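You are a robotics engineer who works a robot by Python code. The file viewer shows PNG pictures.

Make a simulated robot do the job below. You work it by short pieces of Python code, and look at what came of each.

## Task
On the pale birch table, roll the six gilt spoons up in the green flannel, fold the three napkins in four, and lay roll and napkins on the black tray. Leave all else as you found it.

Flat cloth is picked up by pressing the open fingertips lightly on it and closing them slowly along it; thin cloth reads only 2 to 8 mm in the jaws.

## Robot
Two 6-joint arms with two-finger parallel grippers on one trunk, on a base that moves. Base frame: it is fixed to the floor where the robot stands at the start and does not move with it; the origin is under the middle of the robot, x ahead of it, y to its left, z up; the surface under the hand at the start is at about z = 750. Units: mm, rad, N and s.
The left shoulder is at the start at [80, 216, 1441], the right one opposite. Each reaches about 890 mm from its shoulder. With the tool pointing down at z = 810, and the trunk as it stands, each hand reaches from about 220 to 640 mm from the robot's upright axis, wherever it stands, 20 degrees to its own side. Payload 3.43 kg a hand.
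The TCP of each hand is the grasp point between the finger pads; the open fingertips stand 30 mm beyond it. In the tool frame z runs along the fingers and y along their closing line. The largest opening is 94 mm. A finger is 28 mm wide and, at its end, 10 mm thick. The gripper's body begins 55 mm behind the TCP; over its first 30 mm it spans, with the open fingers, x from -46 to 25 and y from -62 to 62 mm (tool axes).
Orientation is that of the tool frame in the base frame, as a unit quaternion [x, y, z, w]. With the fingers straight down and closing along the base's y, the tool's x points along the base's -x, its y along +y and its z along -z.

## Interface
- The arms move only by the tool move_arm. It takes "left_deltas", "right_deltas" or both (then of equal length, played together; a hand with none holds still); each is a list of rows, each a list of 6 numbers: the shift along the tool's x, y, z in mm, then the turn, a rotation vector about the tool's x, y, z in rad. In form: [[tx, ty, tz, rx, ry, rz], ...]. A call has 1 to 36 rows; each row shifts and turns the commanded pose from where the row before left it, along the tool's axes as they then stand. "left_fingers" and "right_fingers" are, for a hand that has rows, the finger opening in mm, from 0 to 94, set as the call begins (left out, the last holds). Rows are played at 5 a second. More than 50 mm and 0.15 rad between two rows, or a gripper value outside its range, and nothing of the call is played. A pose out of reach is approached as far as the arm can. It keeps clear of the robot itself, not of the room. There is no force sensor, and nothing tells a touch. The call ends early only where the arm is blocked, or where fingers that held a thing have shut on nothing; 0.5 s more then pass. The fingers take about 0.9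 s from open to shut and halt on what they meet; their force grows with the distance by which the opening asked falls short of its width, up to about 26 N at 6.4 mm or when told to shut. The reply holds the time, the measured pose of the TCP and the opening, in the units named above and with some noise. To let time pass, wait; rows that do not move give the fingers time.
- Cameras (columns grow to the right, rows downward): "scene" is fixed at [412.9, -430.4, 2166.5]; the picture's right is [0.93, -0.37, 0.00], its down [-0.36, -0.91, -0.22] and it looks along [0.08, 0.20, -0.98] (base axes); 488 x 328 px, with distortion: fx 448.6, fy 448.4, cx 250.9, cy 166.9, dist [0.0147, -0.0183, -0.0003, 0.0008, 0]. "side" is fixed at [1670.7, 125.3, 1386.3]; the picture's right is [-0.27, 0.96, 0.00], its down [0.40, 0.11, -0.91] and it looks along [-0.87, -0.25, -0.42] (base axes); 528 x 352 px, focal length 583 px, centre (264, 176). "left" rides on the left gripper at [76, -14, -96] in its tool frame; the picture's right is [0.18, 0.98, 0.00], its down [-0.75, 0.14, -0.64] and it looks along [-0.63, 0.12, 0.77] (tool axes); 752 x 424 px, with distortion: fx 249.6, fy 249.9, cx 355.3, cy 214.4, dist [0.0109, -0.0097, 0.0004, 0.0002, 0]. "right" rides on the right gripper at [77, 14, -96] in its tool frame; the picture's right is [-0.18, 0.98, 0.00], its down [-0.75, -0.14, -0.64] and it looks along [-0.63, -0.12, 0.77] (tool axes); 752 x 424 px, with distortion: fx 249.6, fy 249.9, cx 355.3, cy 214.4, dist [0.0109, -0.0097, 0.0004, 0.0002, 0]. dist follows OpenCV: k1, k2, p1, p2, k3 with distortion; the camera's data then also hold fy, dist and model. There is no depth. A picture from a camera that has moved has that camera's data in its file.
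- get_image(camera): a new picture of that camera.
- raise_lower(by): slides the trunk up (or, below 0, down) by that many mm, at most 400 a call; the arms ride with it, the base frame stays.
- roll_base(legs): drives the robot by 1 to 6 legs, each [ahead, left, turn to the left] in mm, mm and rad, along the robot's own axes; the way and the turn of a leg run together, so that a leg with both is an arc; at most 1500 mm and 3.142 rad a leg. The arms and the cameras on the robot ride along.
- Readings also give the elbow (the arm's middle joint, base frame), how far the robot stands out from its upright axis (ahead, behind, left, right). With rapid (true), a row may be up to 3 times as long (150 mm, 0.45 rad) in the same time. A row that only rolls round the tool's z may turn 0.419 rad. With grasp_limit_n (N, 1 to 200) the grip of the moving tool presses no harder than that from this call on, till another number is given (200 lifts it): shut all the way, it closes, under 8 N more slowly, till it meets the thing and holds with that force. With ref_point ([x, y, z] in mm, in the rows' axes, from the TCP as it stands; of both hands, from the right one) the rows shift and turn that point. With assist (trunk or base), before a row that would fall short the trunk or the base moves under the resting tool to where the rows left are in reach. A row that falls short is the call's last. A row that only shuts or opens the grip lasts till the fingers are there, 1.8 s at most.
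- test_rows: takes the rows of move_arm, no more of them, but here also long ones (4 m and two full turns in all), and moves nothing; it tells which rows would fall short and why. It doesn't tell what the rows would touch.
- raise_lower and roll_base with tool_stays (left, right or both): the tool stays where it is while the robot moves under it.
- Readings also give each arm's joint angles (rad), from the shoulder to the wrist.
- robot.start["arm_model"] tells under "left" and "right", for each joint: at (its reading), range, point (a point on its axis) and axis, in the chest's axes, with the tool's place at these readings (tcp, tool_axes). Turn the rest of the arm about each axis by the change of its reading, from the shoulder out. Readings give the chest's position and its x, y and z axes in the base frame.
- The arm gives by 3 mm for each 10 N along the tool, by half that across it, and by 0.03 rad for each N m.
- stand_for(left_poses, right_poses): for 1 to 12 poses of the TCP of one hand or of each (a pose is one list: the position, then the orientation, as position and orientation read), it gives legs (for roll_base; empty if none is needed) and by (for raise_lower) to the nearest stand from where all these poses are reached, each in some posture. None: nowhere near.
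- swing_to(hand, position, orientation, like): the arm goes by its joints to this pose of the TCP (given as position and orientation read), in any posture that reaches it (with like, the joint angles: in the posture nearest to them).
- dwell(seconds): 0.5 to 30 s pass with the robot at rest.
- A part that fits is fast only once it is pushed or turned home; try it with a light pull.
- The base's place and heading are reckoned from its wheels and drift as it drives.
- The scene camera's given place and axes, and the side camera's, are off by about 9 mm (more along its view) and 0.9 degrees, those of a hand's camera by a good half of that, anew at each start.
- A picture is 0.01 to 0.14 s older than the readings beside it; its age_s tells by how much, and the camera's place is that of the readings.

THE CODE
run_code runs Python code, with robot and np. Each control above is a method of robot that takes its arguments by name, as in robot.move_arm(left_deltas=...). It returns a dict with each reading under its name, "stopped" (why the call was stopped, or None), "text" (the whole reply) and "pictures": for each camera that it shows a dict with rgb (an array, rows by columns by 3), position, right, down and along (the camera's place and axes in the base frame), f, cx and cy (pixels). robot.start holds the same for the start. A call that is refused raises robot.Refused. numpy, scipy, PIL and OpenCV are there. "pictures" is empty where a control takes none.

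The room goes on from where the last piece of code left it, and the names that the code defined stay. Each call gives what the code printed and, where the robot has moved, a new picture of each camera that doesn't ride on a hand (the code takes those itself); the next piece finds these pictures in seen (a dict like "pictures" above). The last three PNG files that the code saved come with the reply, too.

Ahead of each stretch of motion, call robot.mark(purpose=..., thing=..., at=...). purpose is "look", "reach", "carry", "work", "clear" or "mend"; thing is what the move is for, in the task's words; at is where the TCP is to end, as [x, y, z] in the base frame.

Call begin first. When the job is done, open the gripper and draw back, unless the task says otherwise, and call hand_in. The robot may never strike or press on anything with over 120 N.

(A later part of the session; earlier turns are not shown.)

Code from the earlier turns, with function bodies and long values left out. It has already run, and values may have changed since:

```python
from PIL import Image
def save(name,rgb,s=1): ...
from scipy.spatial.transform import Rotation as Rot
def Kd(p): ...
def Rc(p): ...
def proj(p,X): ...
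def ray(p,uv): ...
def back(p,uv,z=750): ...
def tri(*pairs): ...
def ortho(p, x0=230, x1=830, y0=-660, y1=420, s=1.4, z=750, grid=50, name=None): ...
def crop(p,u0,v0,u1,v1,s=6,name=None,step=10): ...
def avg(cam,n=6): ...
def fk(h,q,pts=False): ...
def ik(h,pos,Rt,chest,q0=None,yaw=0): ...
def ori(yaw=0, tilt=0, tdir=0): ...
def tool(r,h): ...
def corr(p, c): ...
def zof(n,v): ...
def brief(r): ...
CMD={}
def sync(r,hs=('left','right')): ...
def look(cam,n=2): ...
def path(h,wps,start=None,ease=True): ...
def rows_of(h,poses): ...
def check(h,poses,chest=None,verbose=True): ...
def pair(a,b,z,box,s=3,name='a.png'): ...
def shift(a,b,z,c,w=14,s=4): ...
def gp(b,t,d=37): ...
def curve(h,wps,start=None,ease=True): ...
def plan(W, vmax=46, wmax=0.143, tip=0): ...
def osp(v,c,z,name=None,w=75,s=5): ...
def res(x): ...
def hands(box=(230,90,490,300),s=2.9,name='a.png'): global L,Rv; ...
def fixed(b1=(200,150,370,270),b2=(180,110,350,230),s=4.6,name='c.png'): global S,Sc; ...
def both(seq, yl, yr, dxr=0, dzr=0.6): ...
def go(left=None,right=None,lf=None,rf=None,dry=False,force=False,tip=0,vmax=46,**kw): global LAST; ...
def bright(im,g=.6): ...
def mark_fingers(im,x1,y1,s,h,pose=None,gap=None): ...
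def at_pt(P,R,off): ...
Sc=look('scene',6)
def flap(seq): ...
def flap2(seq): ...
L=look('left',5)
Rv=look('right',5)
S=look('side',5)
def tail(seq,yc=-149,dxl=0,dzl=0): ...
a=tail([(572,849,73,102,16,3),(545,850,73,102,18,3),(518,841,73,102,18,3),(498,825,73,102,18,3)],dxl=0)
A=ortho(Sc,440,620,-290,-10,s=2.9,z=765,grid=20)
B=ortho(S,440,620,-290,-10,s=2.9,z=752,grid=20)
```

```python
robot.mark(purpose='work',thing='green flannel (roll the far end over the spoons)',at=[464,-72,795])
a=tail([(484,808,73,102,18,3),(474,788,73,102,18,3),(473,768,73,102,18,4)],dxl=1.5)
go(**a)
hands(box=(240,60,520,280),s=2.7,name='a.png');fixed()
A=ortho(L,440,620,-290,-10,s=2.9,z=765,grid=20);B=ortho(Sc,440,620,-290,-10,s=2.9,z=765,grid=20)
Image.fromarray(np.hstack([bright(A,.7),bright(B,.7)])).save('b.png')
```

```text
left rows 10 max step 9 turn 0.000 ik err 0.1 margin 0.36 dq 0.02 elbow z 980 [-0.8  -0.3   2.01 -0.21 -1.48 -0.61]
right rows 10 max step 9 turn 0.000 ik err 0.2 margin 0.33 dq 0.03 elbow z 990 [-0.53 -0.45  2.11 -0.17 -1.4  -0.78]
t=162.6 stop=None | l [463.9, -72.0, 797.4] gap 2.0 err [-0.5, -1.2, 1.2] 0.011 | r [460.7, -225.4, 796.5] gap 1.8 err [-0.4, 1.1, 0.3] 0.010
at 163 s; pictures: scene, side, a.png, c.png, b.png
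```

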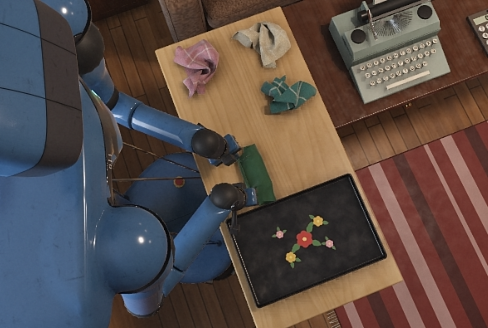

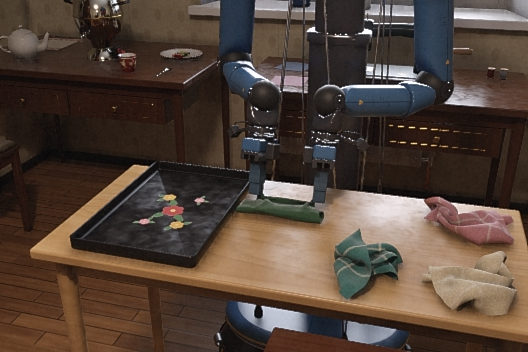

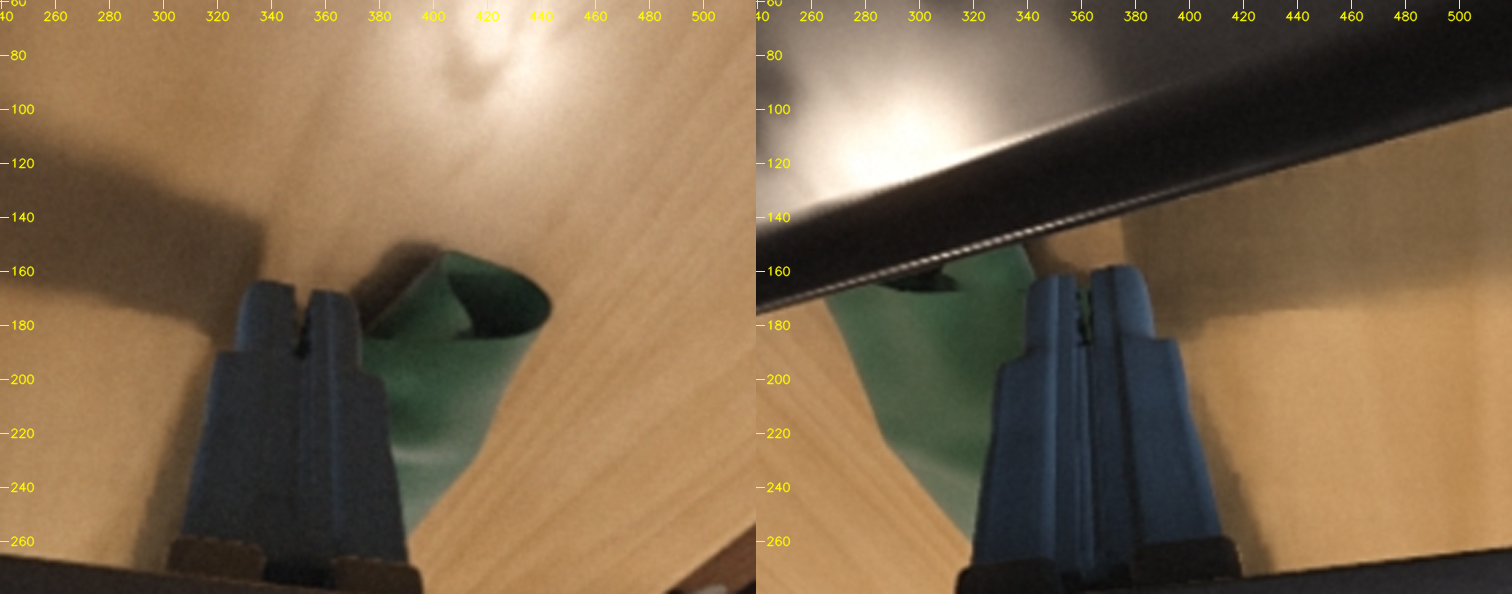

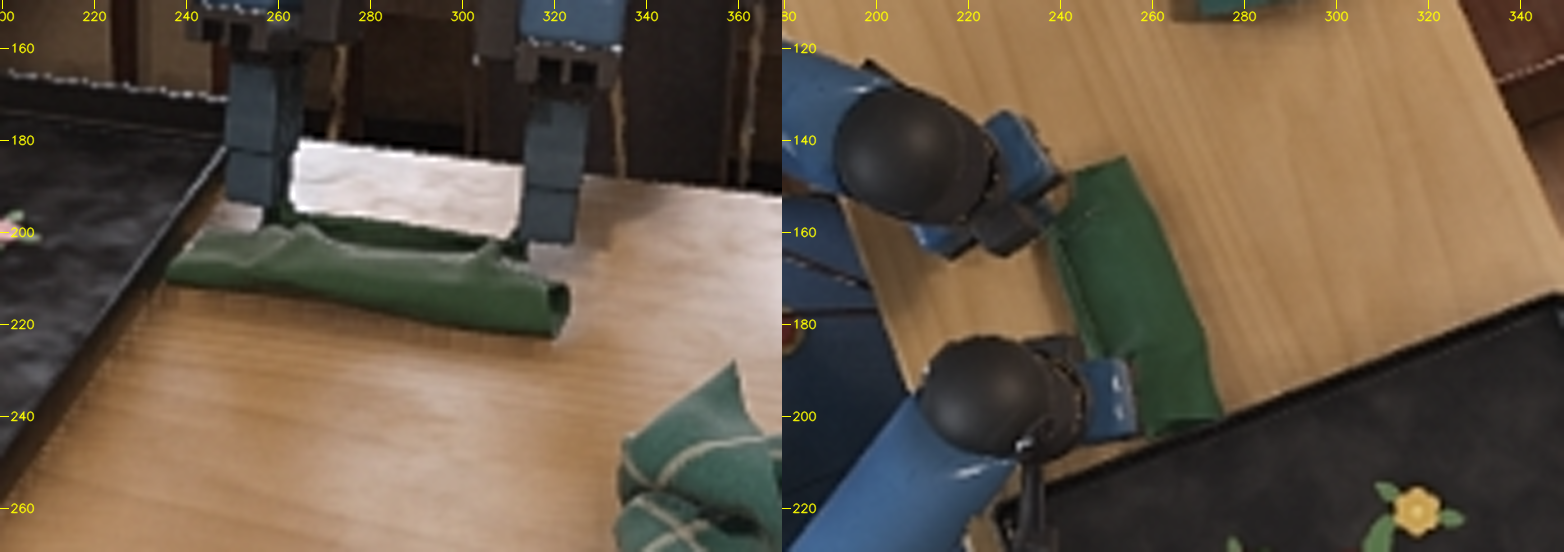

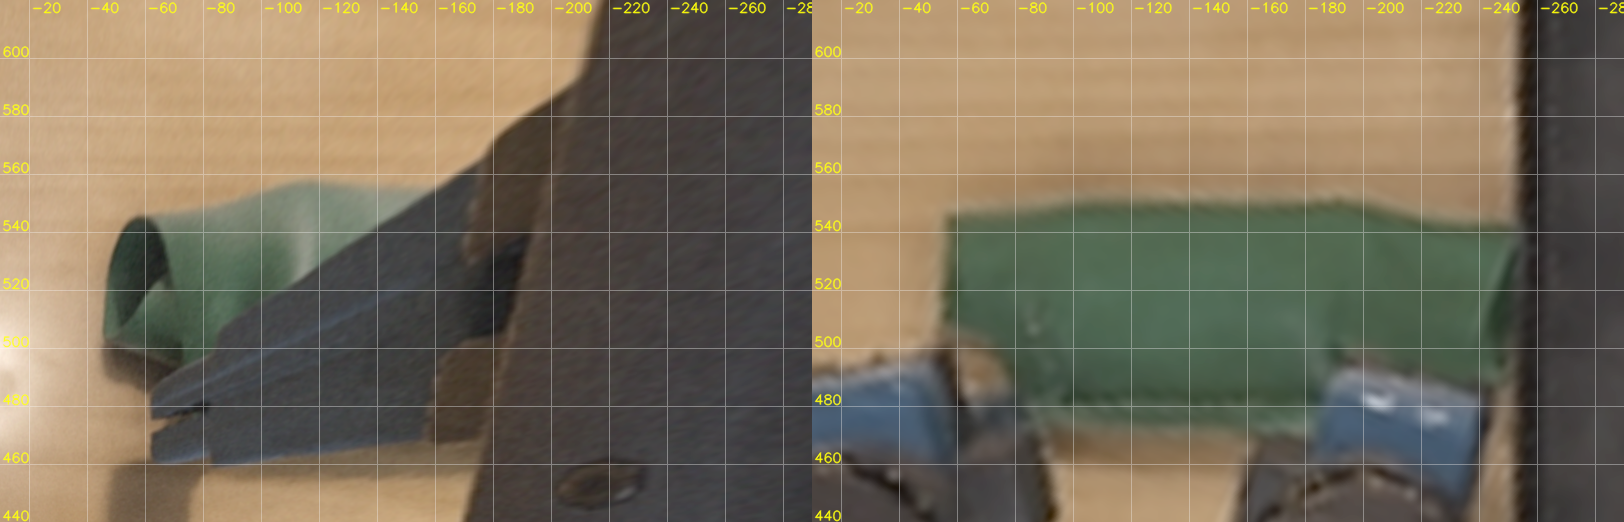

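```python
robot.mark(purpose='work',thing='green flannel (lay the end down)',at=[468,-72,785])
a=tail([(473,760,73,102,16,2),(477,755,73,102,12,3)],dxl=2)
go(**a)
robot.mark(purpose='clear',thing='green flannel',at=[462,-55,850])
go(lf=14,rf=14,grasp_limit_n=200)
a=tail([(475,765,77,102,12,2),(470,815,85,98,8,4)],dxl=2)
go(**a)
hands(box=(240,60,520,280),s=2.7,name='a.png');fixed()
A=ortho(L,440,620,-290,-10,s=2.9,z=760,grid=20);B=ortho(Sc,440,620,-290,-10,s=2.9,z=760,grid=20)
Image.fromarray(np.hstack([bright(A,.7),bright(B,.7)])).save('b.png')
```

```text
t=164.1 stop=None | l [471.3, -71.8, 785.6] gap 2.0 err [-0.6, -0.9, 1.5] 0.010 | r [466.9, -225.4, 784.6] gap 1.8 err [-0.7, 1.2, 0.5] 0.010
t=164.9 stop=None | l [470.7, -70.6, 784.5] gap 14.0 err [-1.2, 0.3, 0.4] 0.005 | r [467.1, -226.8, 783.6] gap 13.8 err [-0.5, -0.2, -0.5] 0.006
left rows 6 max step 17 turn 0.034 ik err 0.1 margin 0.22 dq 0.07 elbow z 979 [-0.67 -0.23  2.13 -0.08 -1.79 -0.82]
right rows 6 max step 17 turn 0.034 ik err 0.1 margin 0.26 dq 0.08 elbow z 988 [-0.4  -0.36  2.23 -0.06 -1.75 -1.01]
t=166.5 stop=None | l [466.7, -58.7, 844.9] gap 14.0 err [-0.6, 0.2, 0.3] 0.002 | r [462.2, -239.0, 843.8] gap 13.8 err [-0.8, -0.2, -0.8] 0.004
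at 167 s; pictures: scene, side, a.png, c.png, b.png
```

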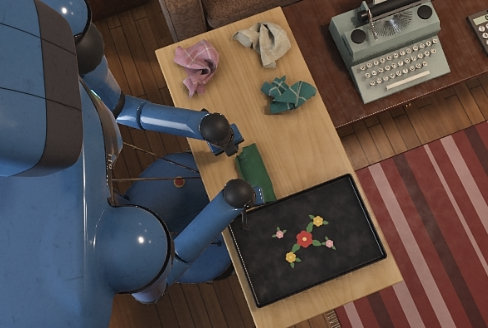

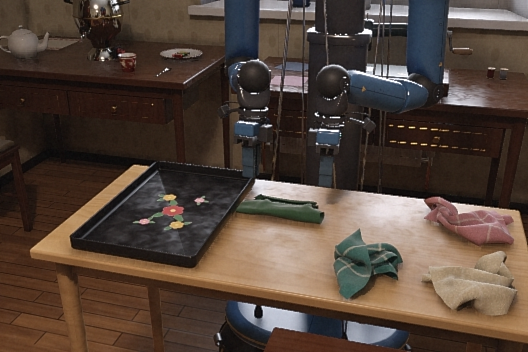

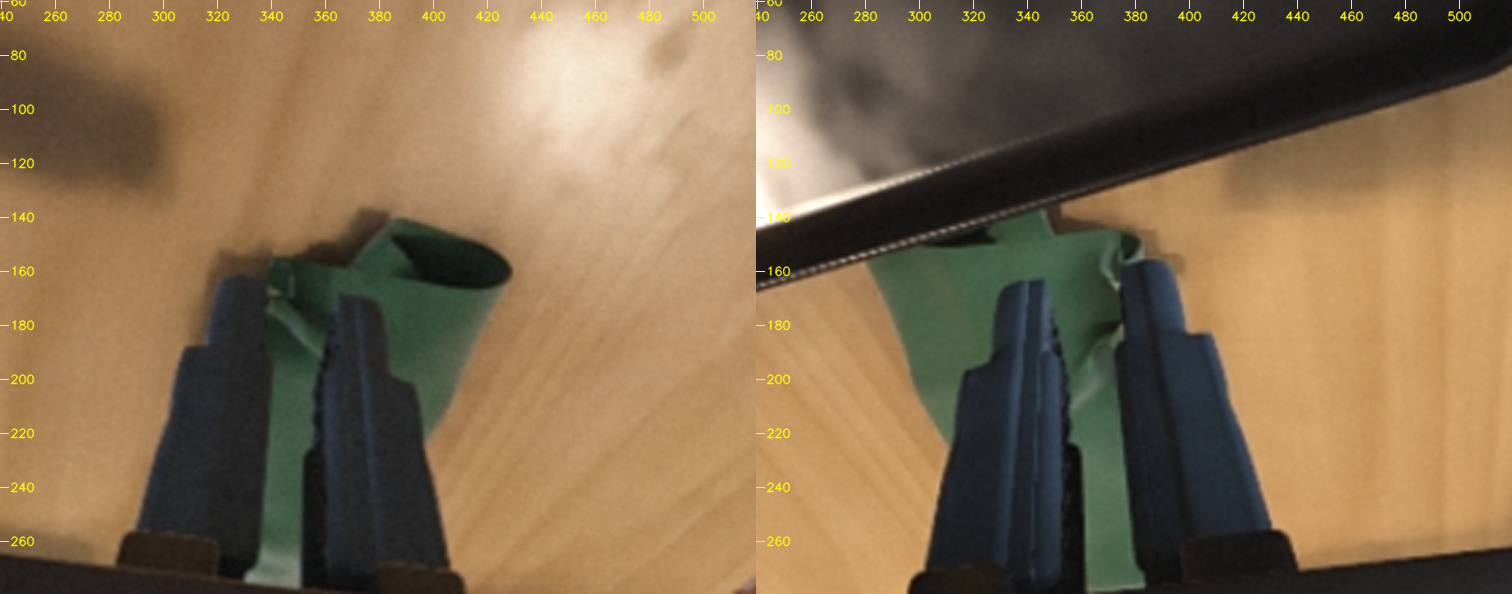

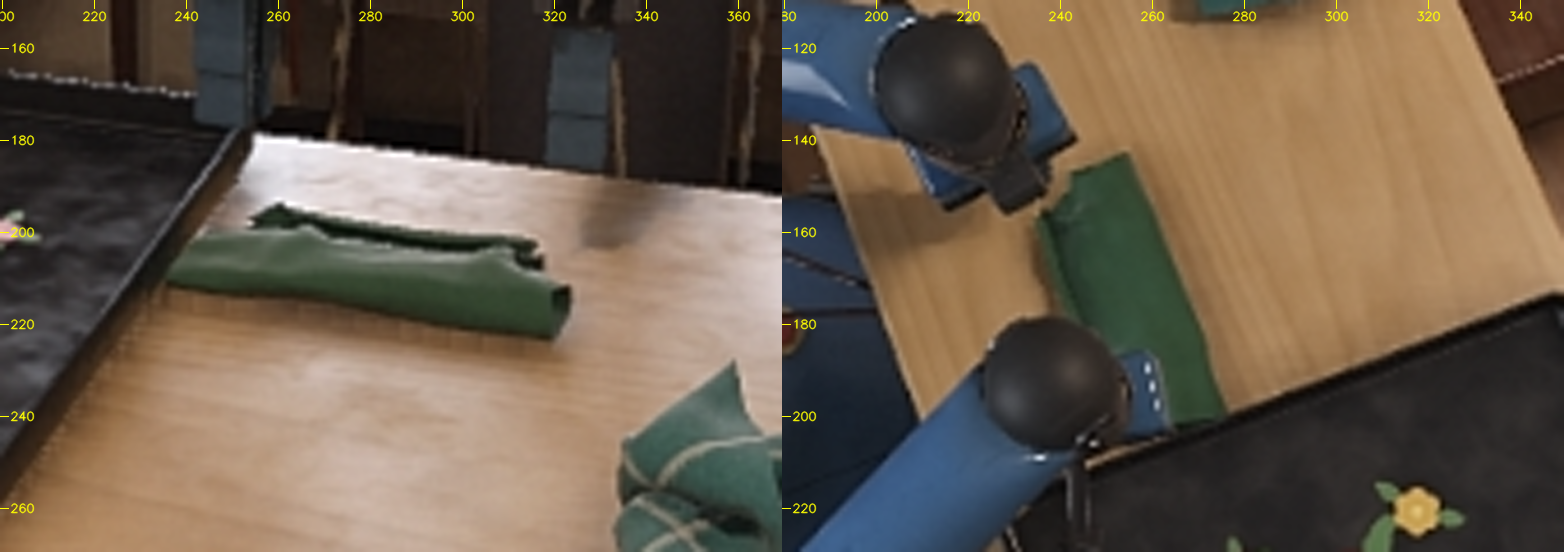

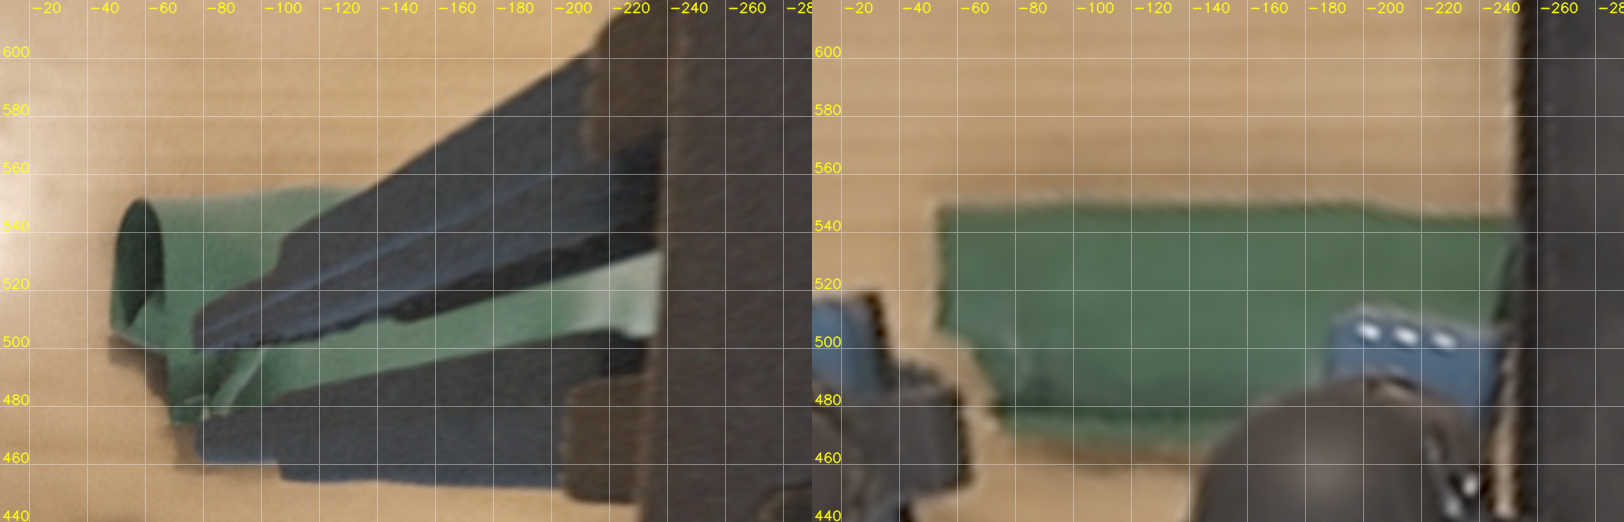

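```python
robot.mark(purpose='reach',thing='flannel roll',at=[522,-148,850])
go(left=[([505,30,868],ori(-85),7)],right=[([521,-150,852],ori(90),7)],rf=70,lf=40)
hands(box=(200,40,520,290),s=2.4,name='a.png');fixed()
A=ortho(L,440,620,-290,-10,s=2.9,z=760,grid=20);B=ortho(Rv,440,620,-290,-10,s=2.9,z=760,grid=20)
Image.fromarray(np.hstack([bright(A,.7),bright(B,.7)])).save('b.png')
```

```text
left rows 7 max step 21 turn 0.030 ik err 0.1 margin 0.02 dq 0.08 elbow z 977 [-0.27 -0.15  2.14  0.   -1.99 -1.21]
right rows 7 max step 23 turn 0.048 ik err 0.1 margin 0.07 dq 0.07 elbow z 977 [-0.54 -0.02  1.96  0.   -1.94 -1.03]
t=168.4 stop=None | l [504.5, 30.4, 868.1] gap 40.0 err [-0.5, 0.4, 0.1] 0.003 | r [520.5, -149.6, 851.2] gap 69.5 err [-0.5, 0.4, -0.8] 0.003
at 168 s; pictures: scene, side, a.png, c.png, b.png
```

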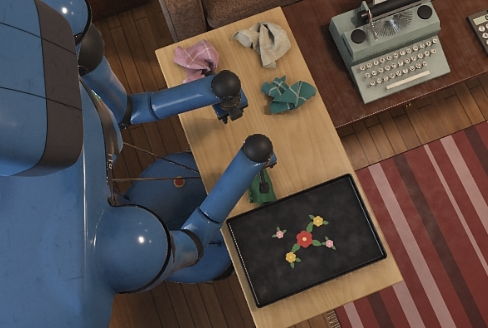

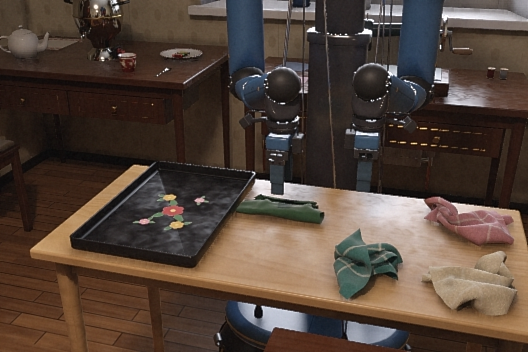

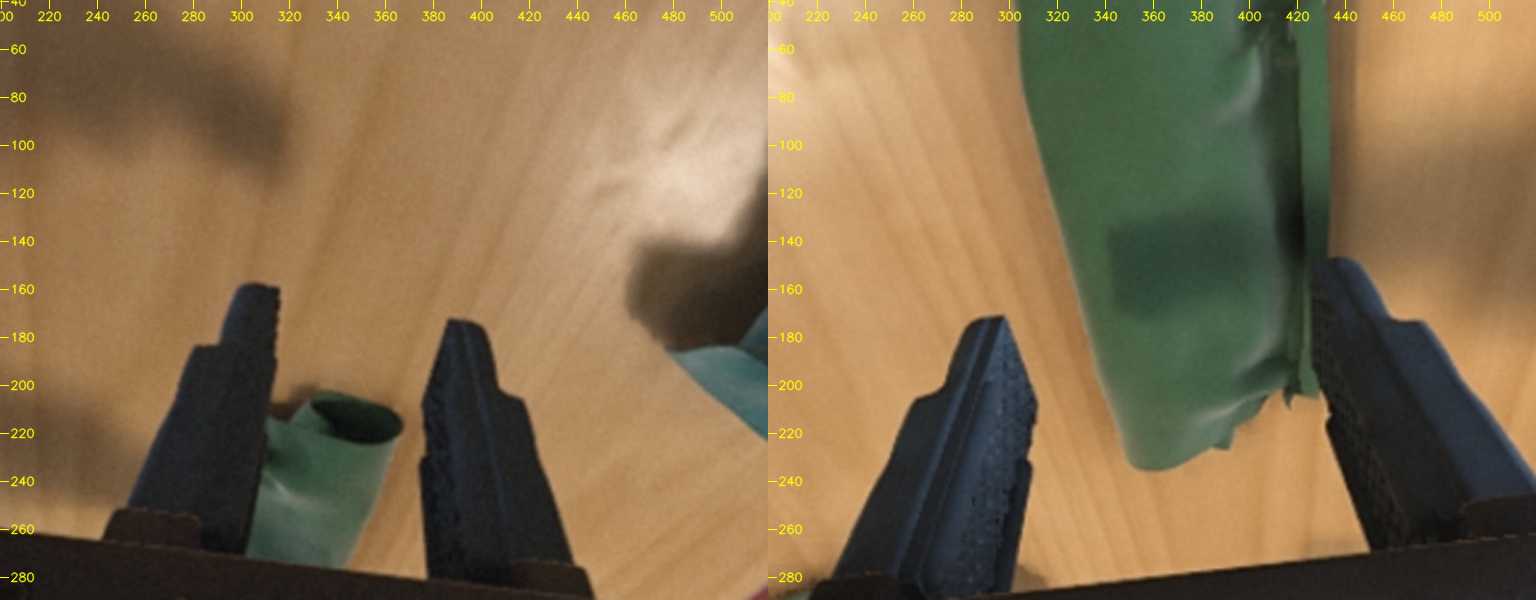

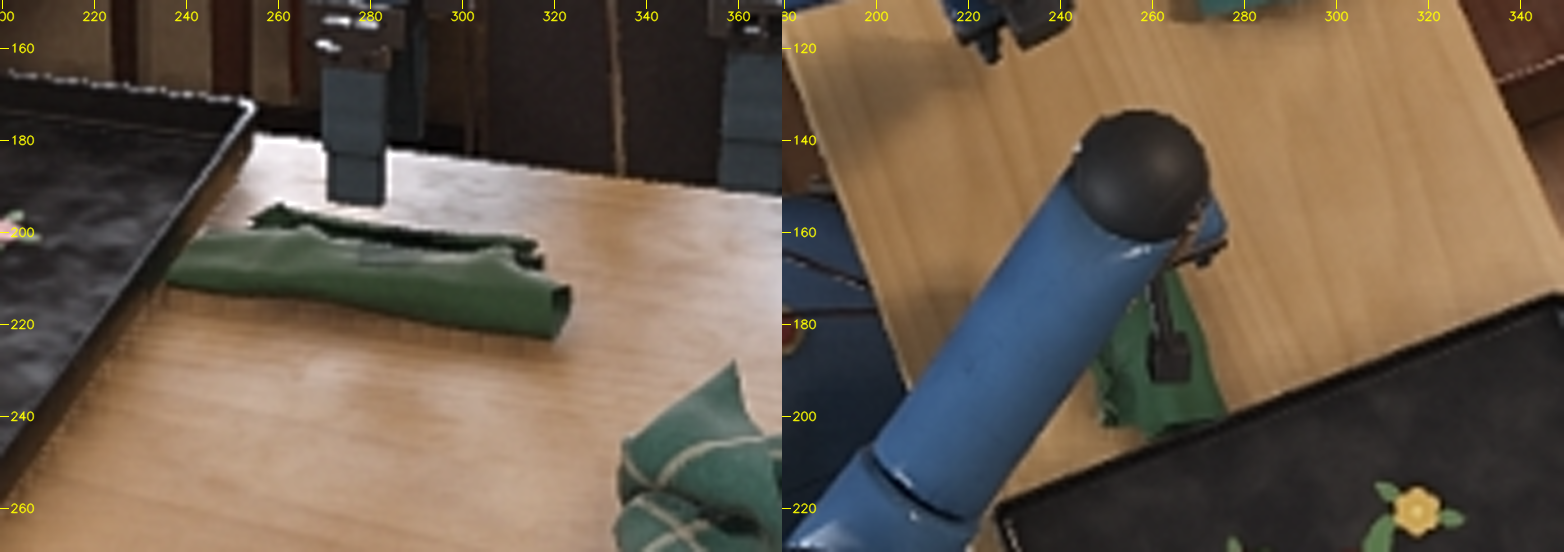

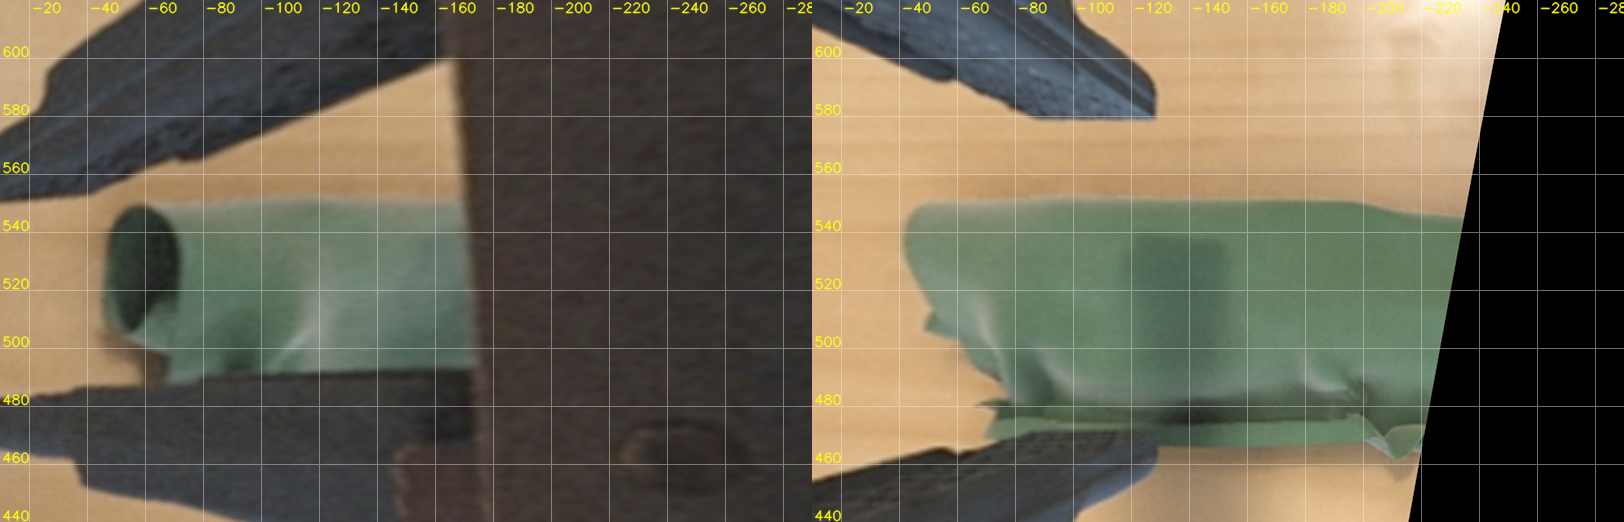

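```python
Image.fromarray(np.hstack([bright(crop(Rv,340,0,460,240,4,step=10),.7),bright(crop(S,230,170,330,240,10,step=10),.7)[:700].repeat(1,0) if False else np.pad(bright(crop(S,230,180,330,230,10,step=10),.7),((0,460),(0,0),(0,0)))])).save('a.png')
print(Rv['position'])
def on_x(p,uv,x):
    a=back(p,uv,750);c=p['position'];t=(x-c[0])/(a[0]-c[0]);return c+t*(a-c)
for uv,x in [((290,198),470),((290,200),477),((290,203),495),((290,203),500),((265,198.5),500),((308,203.5),505),((290,217),548)]:
    print(uv,x,on_x(S,uv,x).round(1))
```

```text
[ 511.44975278 -226.34466882  947.56328399]
(290, 198) 470 [ 470.  -140.2  768.4]
(290, 200) 477 [ 477.  -138.5  766.7]
(290, 203) 495 [ 495.  -134.2  768.3]
(290, 203) 500 [ 500.  -133.1  770.9]
(265, 198.5) 500 [ 500.  -193.4  774.4]
(308, 203.5) 505 [505.  -89.7 778.2]
(290, 217) 548 [ 548.  -121.6  760.9]
at 168 s; pictures: a.png
```

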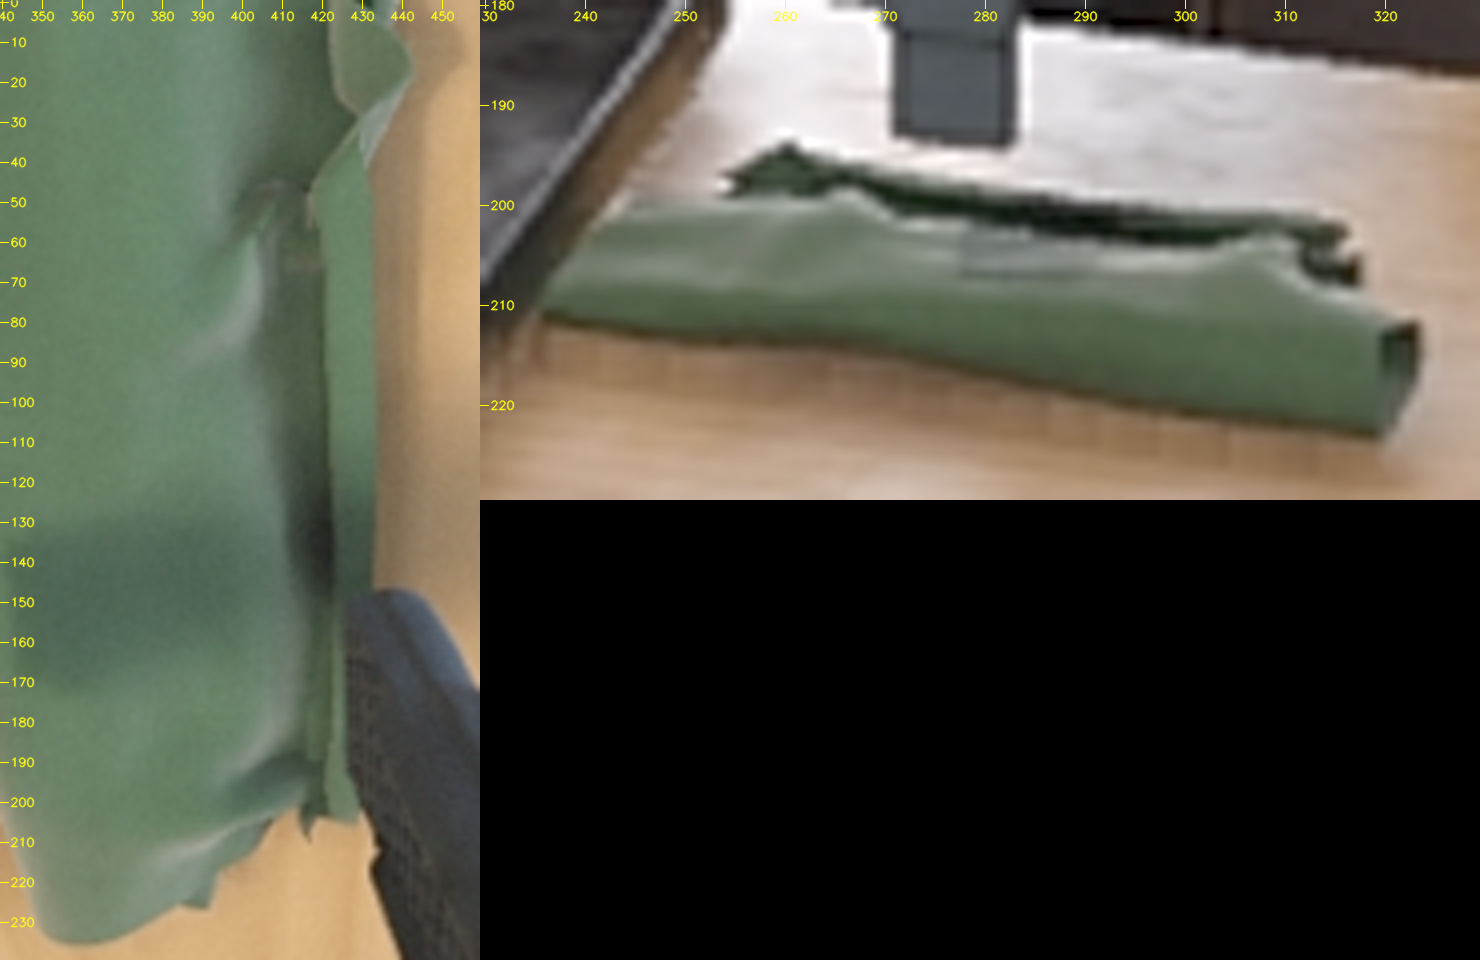

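```python
def two(seq,yl=-92,yr=-192,lean=10):
    # seq: (x,z,dy,tilt,n) of the fingertip centre
    l=[];r_=[]
    for x,z,dy,t,n in seq:
        T=Rot.from_euler('y',-t,degrees=True).as_matrix()
        l.append(([x,yl+dy,z],T@ori(-90,lean,-90),n));r_.append(([x,yr+dy,z+.8],T@ori(90,lean,90),n))
    return dict(left=l,right=r_,tip=30)
print((Rot.from_euler('y',-20,degrees=True).as_matrix()@ori(-90))[:,2])
robot.mark(purpose='reach',thing='flannel roll',at=[524,-87,790])
a=two([(524,800,0,0,6),(524,772,0,0,3)])
go(**a,lf=67,rf=67)
hands(box=(200,40,520,290),s=2.4,name='a.png');fixed()
A=ortho(L,440,620,-290,-10,s=2.9,z=765,grid=20);B=ortho(Rv,440,620,-290,-10,s=2.9,z=765,grid=20)
for h in ('left','right'):
    mark_fingers(A,620,-10,2.9,h);mark_fingers(B,620,-10,2.9,h)
Image.fromarray(np.hstack([bright(A,.7),bright(B,.7)])).save('b.png')
```

```text
[ 0.34202014  0.         -0.93969262]
left rows 9 max step 30 turn 0.047 ik err 0.2 margin 0.02 dq 0.06 elbow z 977 [-0.49 -0.06  1.82  0.15 -1.69 -1.06]
right rows 9 max step 12 turn 0.042 ik err 0.2 margin 0.08 dq 0.06 elbow z 977 [-0.3  -0.13  1.9   0.17 -1.72 -1.24]
t=170.7 stop=None | l [522.9, -86.7, 802.0] gap 67.0 err [-1.1, 0.1, 0.5] 0.005 | r [523.4, -197.1, 801.4] gap 66.5 err [-0.6, 0.1, -0.9] 0.004
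at 171 s; pictures: scene, side, a.png, c.png, b.png
```

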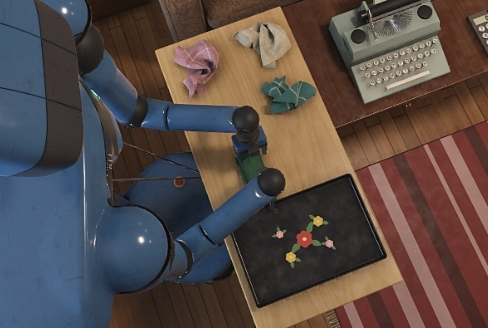

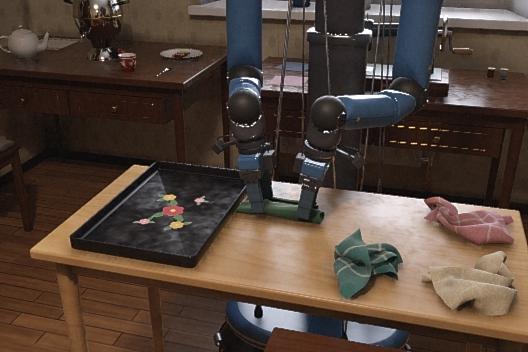

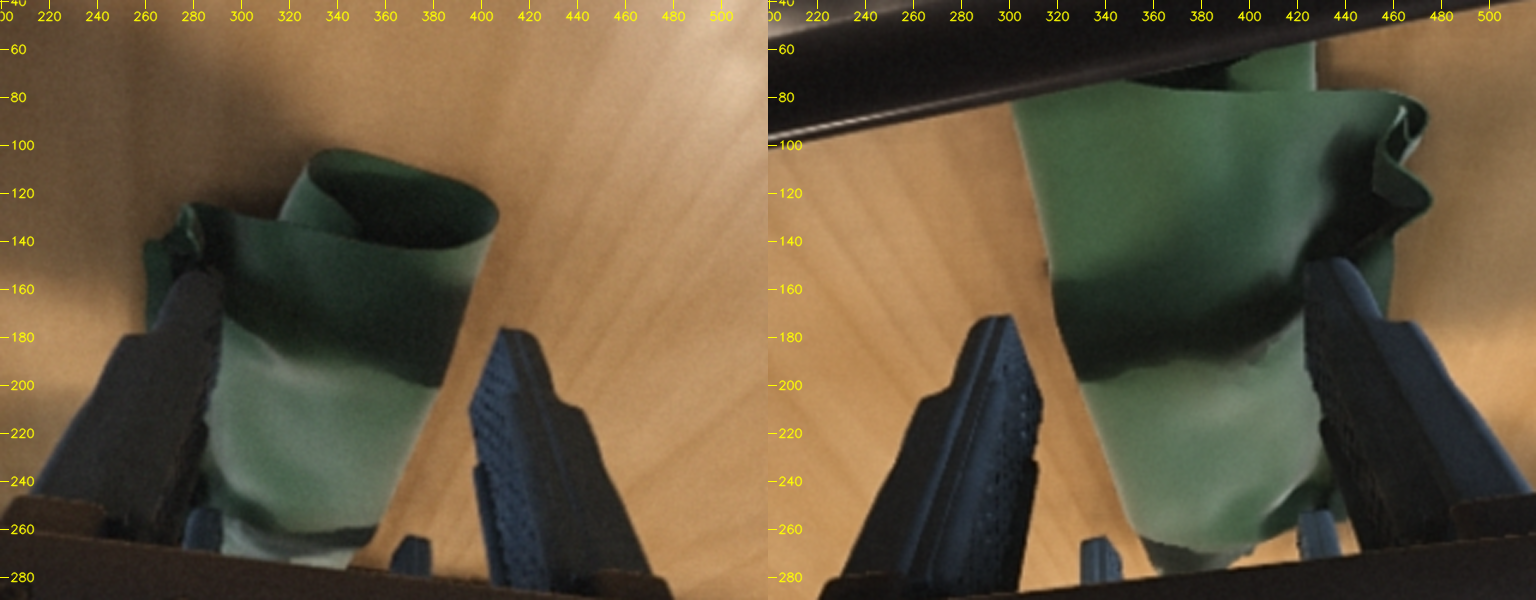

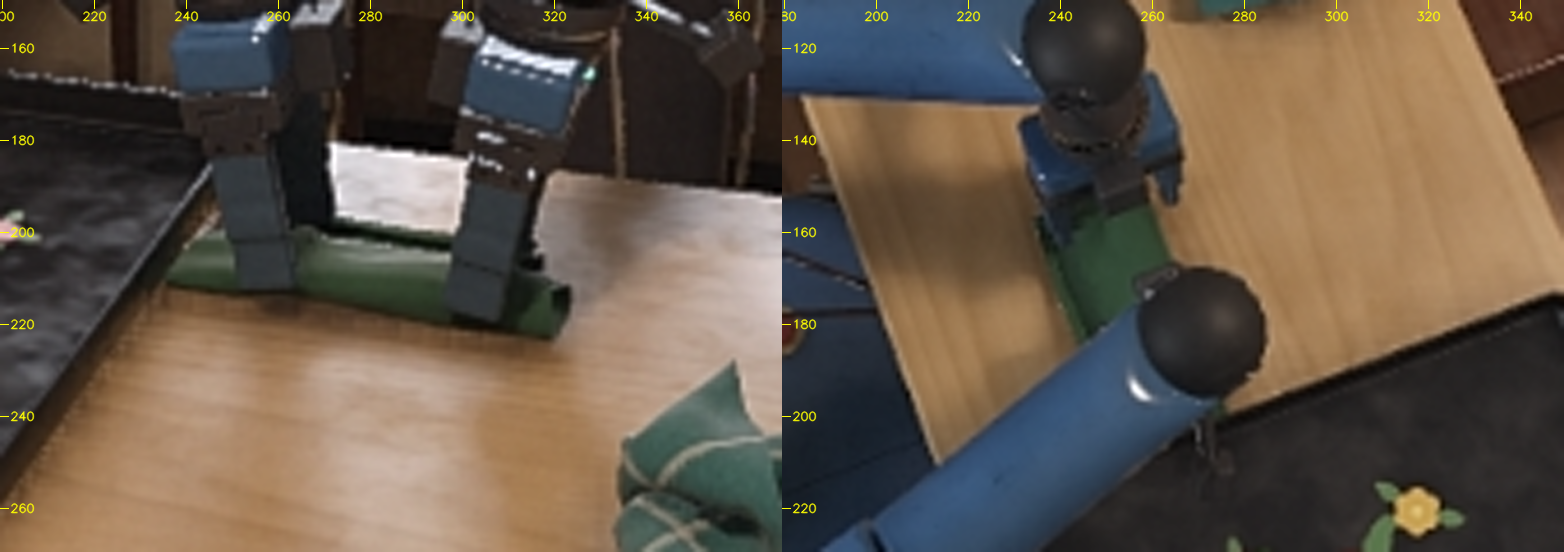

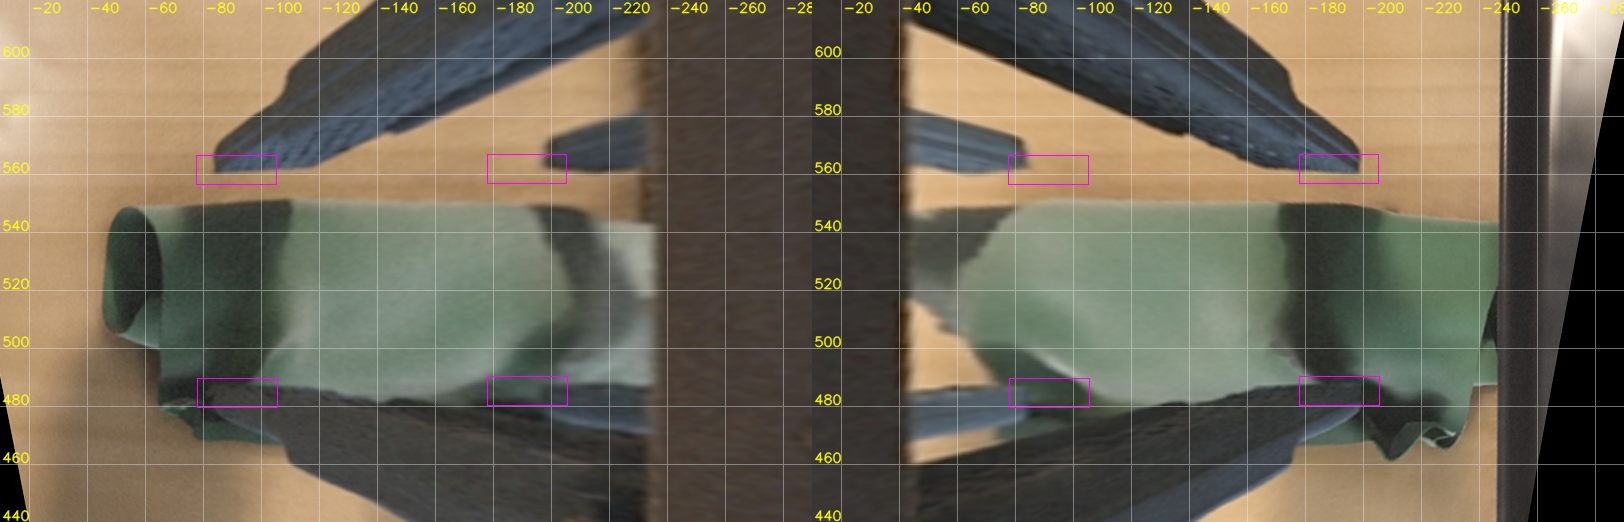

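```python
a=two([(526,762,0,0,3)]);a['right']=two([(524,762,0,0,3)])['right']
r=go(**a)
e=[r[h+'_position'][2]-CMD[h][0][2] for h in ('left','right')];print(e)
if e[0]<1.6 and e[1]<.6:
    a=two([(525,757,0,0,3)]);a['right']=two([(523.5,757,0,0,3)])['right']
    r=go(**a)
hands(box=(220,70,500,290),s=2.7,name='a.png');fixed()
```

```text
t=171.6 stop=None | l [525.7, -86.7, 792.1] gap 67.0 err [-0.3, 0.1, 0.6] 0.005 | r [523.6, -197.0, 791.3] gap 66.5 err [-0.4, 0.2, -1.0] 0.004
[np.float64(0.555767409633745), np.float64(-1.0442325903662777)]
t=172.6 stop=None | l [524.8, -86.3, 786.5] gap 67.0 err [-0.2, 0.5, -0.0] 0.004 | r [523.5, -197.0, 786.3] gap 66.5 err [0.0, 0.2, -1.0] 0.004
at 173 s; pictures: scene, side, a.png, c.png
```

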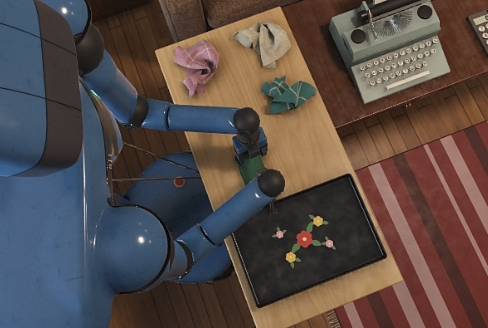

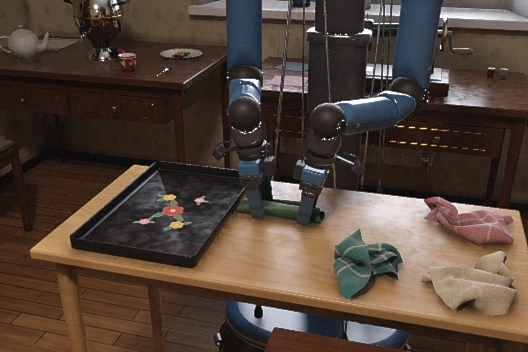

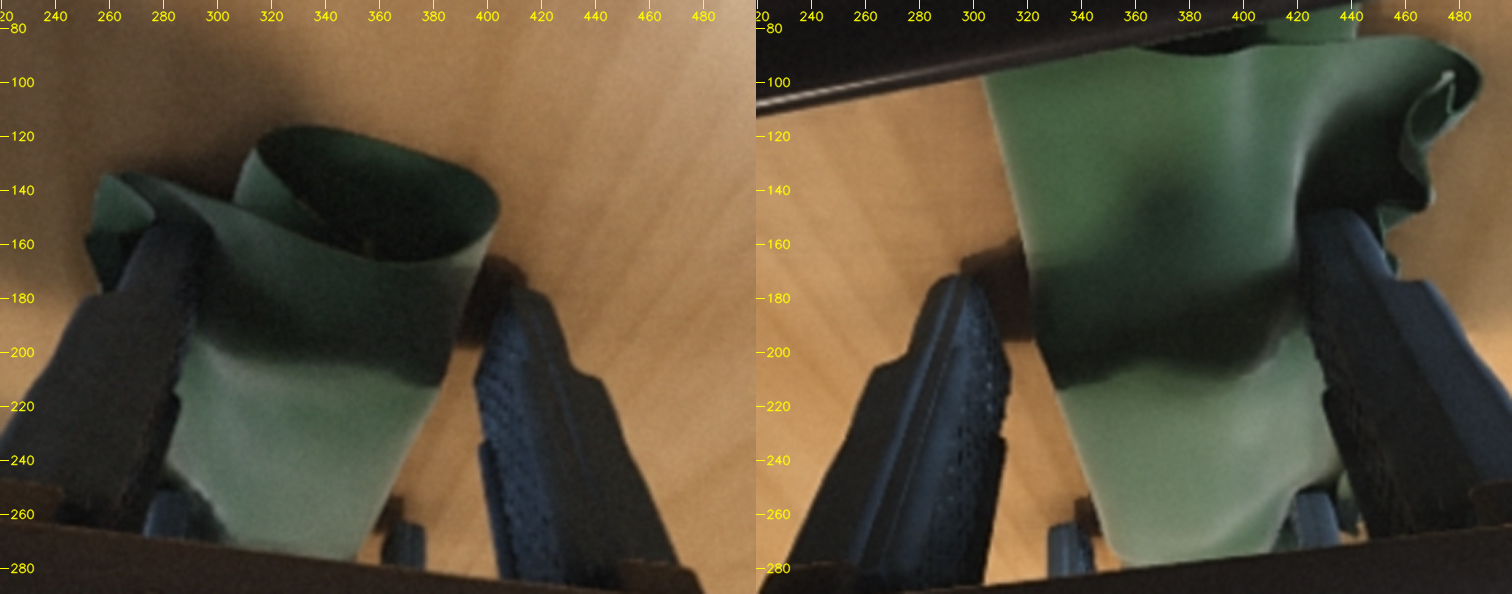

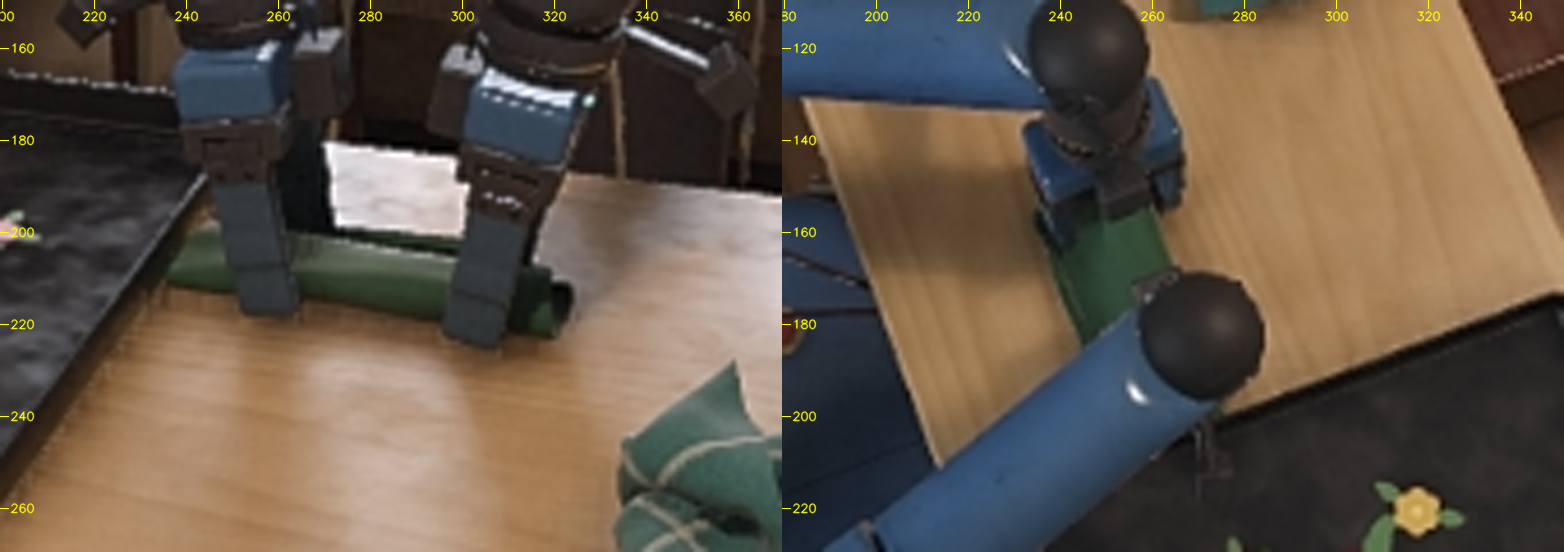

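```python
robot.mark(purpose='work',thing='flannel roll (gather it round)',at=[521,-87,785])
a=two([(524,755.5,0,0,2),(521,755.5,0,0,8)]);a['right']=two([(523,755.5,0,0,2),(521,755.5,0,0,8)])['right']
r=go(**a,lf=36,rf=34,grasp_limit_n=7)
hands(box=(220,70,500,290),s=2.7,name='a.png');fixed()
```

```text
left rows 10 max step 1 turn 0.000 ik err 0.1 margin 0.37 dq 0.00 elbow z 977 [-0.5  -0.07  1.78  0.15 -1.63 -1.06]
right rows 10 max step 1 turn 0.000 ik err 0.2 margin 0.34 dq 0.01 elbow z 977 [-0.3  -0.14  1.86  0.17 -1.67 -1.25]
t=175.7 stop=stopped in row 1 (left hand): the held thing left the tool; the commanded pose is now the measured one | l [523.5, -86.1, 786.1] gap 35.5 err [2.5, 0.7, 1.1] 0.002 | r [522.9, -196.8, 786.2] gap 33.2 err [1.9, 0.4, 0.4] 0.003
time_s: 175.7
left_position: [523.5, -86.1, 786.1]
left_orientation: [0.704, 0.705, -0.062, 0.062]
left_finger_gap: 35.5
left_joint angles: [-0.492, -0.061, 0.0, 1.782, 0.154, -1.637, -1.063]
left_elbow: [242.0, 100.0, 977.0]
right_position: [522.9, -196.8, 786.2]
right_orientation: [0.705, -0.704, -0.062, -0.063]
right_finger_gap: 33.2
right_joint angles: [-0.298, -0.136, 0.0, 1.859, 0.169, -1.665, -1.248]
right_elbow: [218.0, -328.0, 977.0]
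left joints allow a turn about the tool's z of: [1.92, -4.014]
right joints allow a turn about the tool's z of: [4.189, -1.745]
trunk travel left (down, up): [-672.0, 168.0]
robot x, y, heading: [149.7, -111.3, 0.003]
stands out: [430.0, 400.0, 380.0, 380.0]
chest position: [148.9, -109.0, 1340.8]
chest axes: [[1.0, 0.0029, 0.0001], [-0.0029, 1.0, 0.0], [-0.0001, 0.0, 1.0]]
stopped in row 1 (left hand): the held thing left the tool; the commanded pose is now the measured one
Traceback (most recent call last):
  File "code65", line 3, in <module>
    r=go(**a,lf=36,rf=34,grasp_limit_n=7)
  File "code27", line 27, in go
    print(r['text']);sync(r,list(PP));raise Exception('stopped')
                                      ^^^^^^^^^^^^^^^^^^^^^^^^^^
Exception: stopped
at 176 s; pictures: scene, side
```

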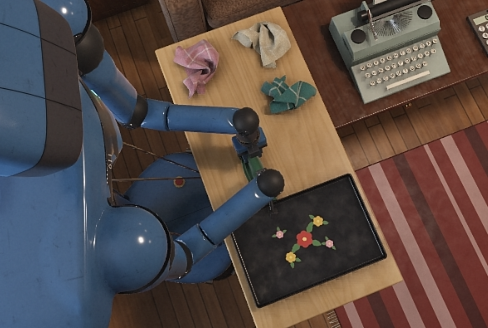

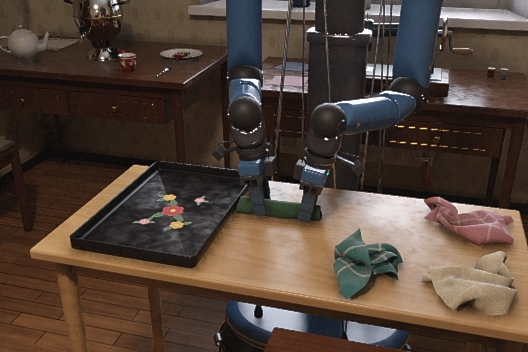

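```python
hands(box=(220,70,500,290),s=2.7,name='a.png');fixed()
Image.fromarray(np.hstack([bright(crop(L,270,90,430,270,4.6,step=10),.55),bright(crop(Rv,290,60,450,240,4.6,step=10),.55)])).save('b.png')
```

```text
at 176 s; pictures: a.png, c.png, b.png
```

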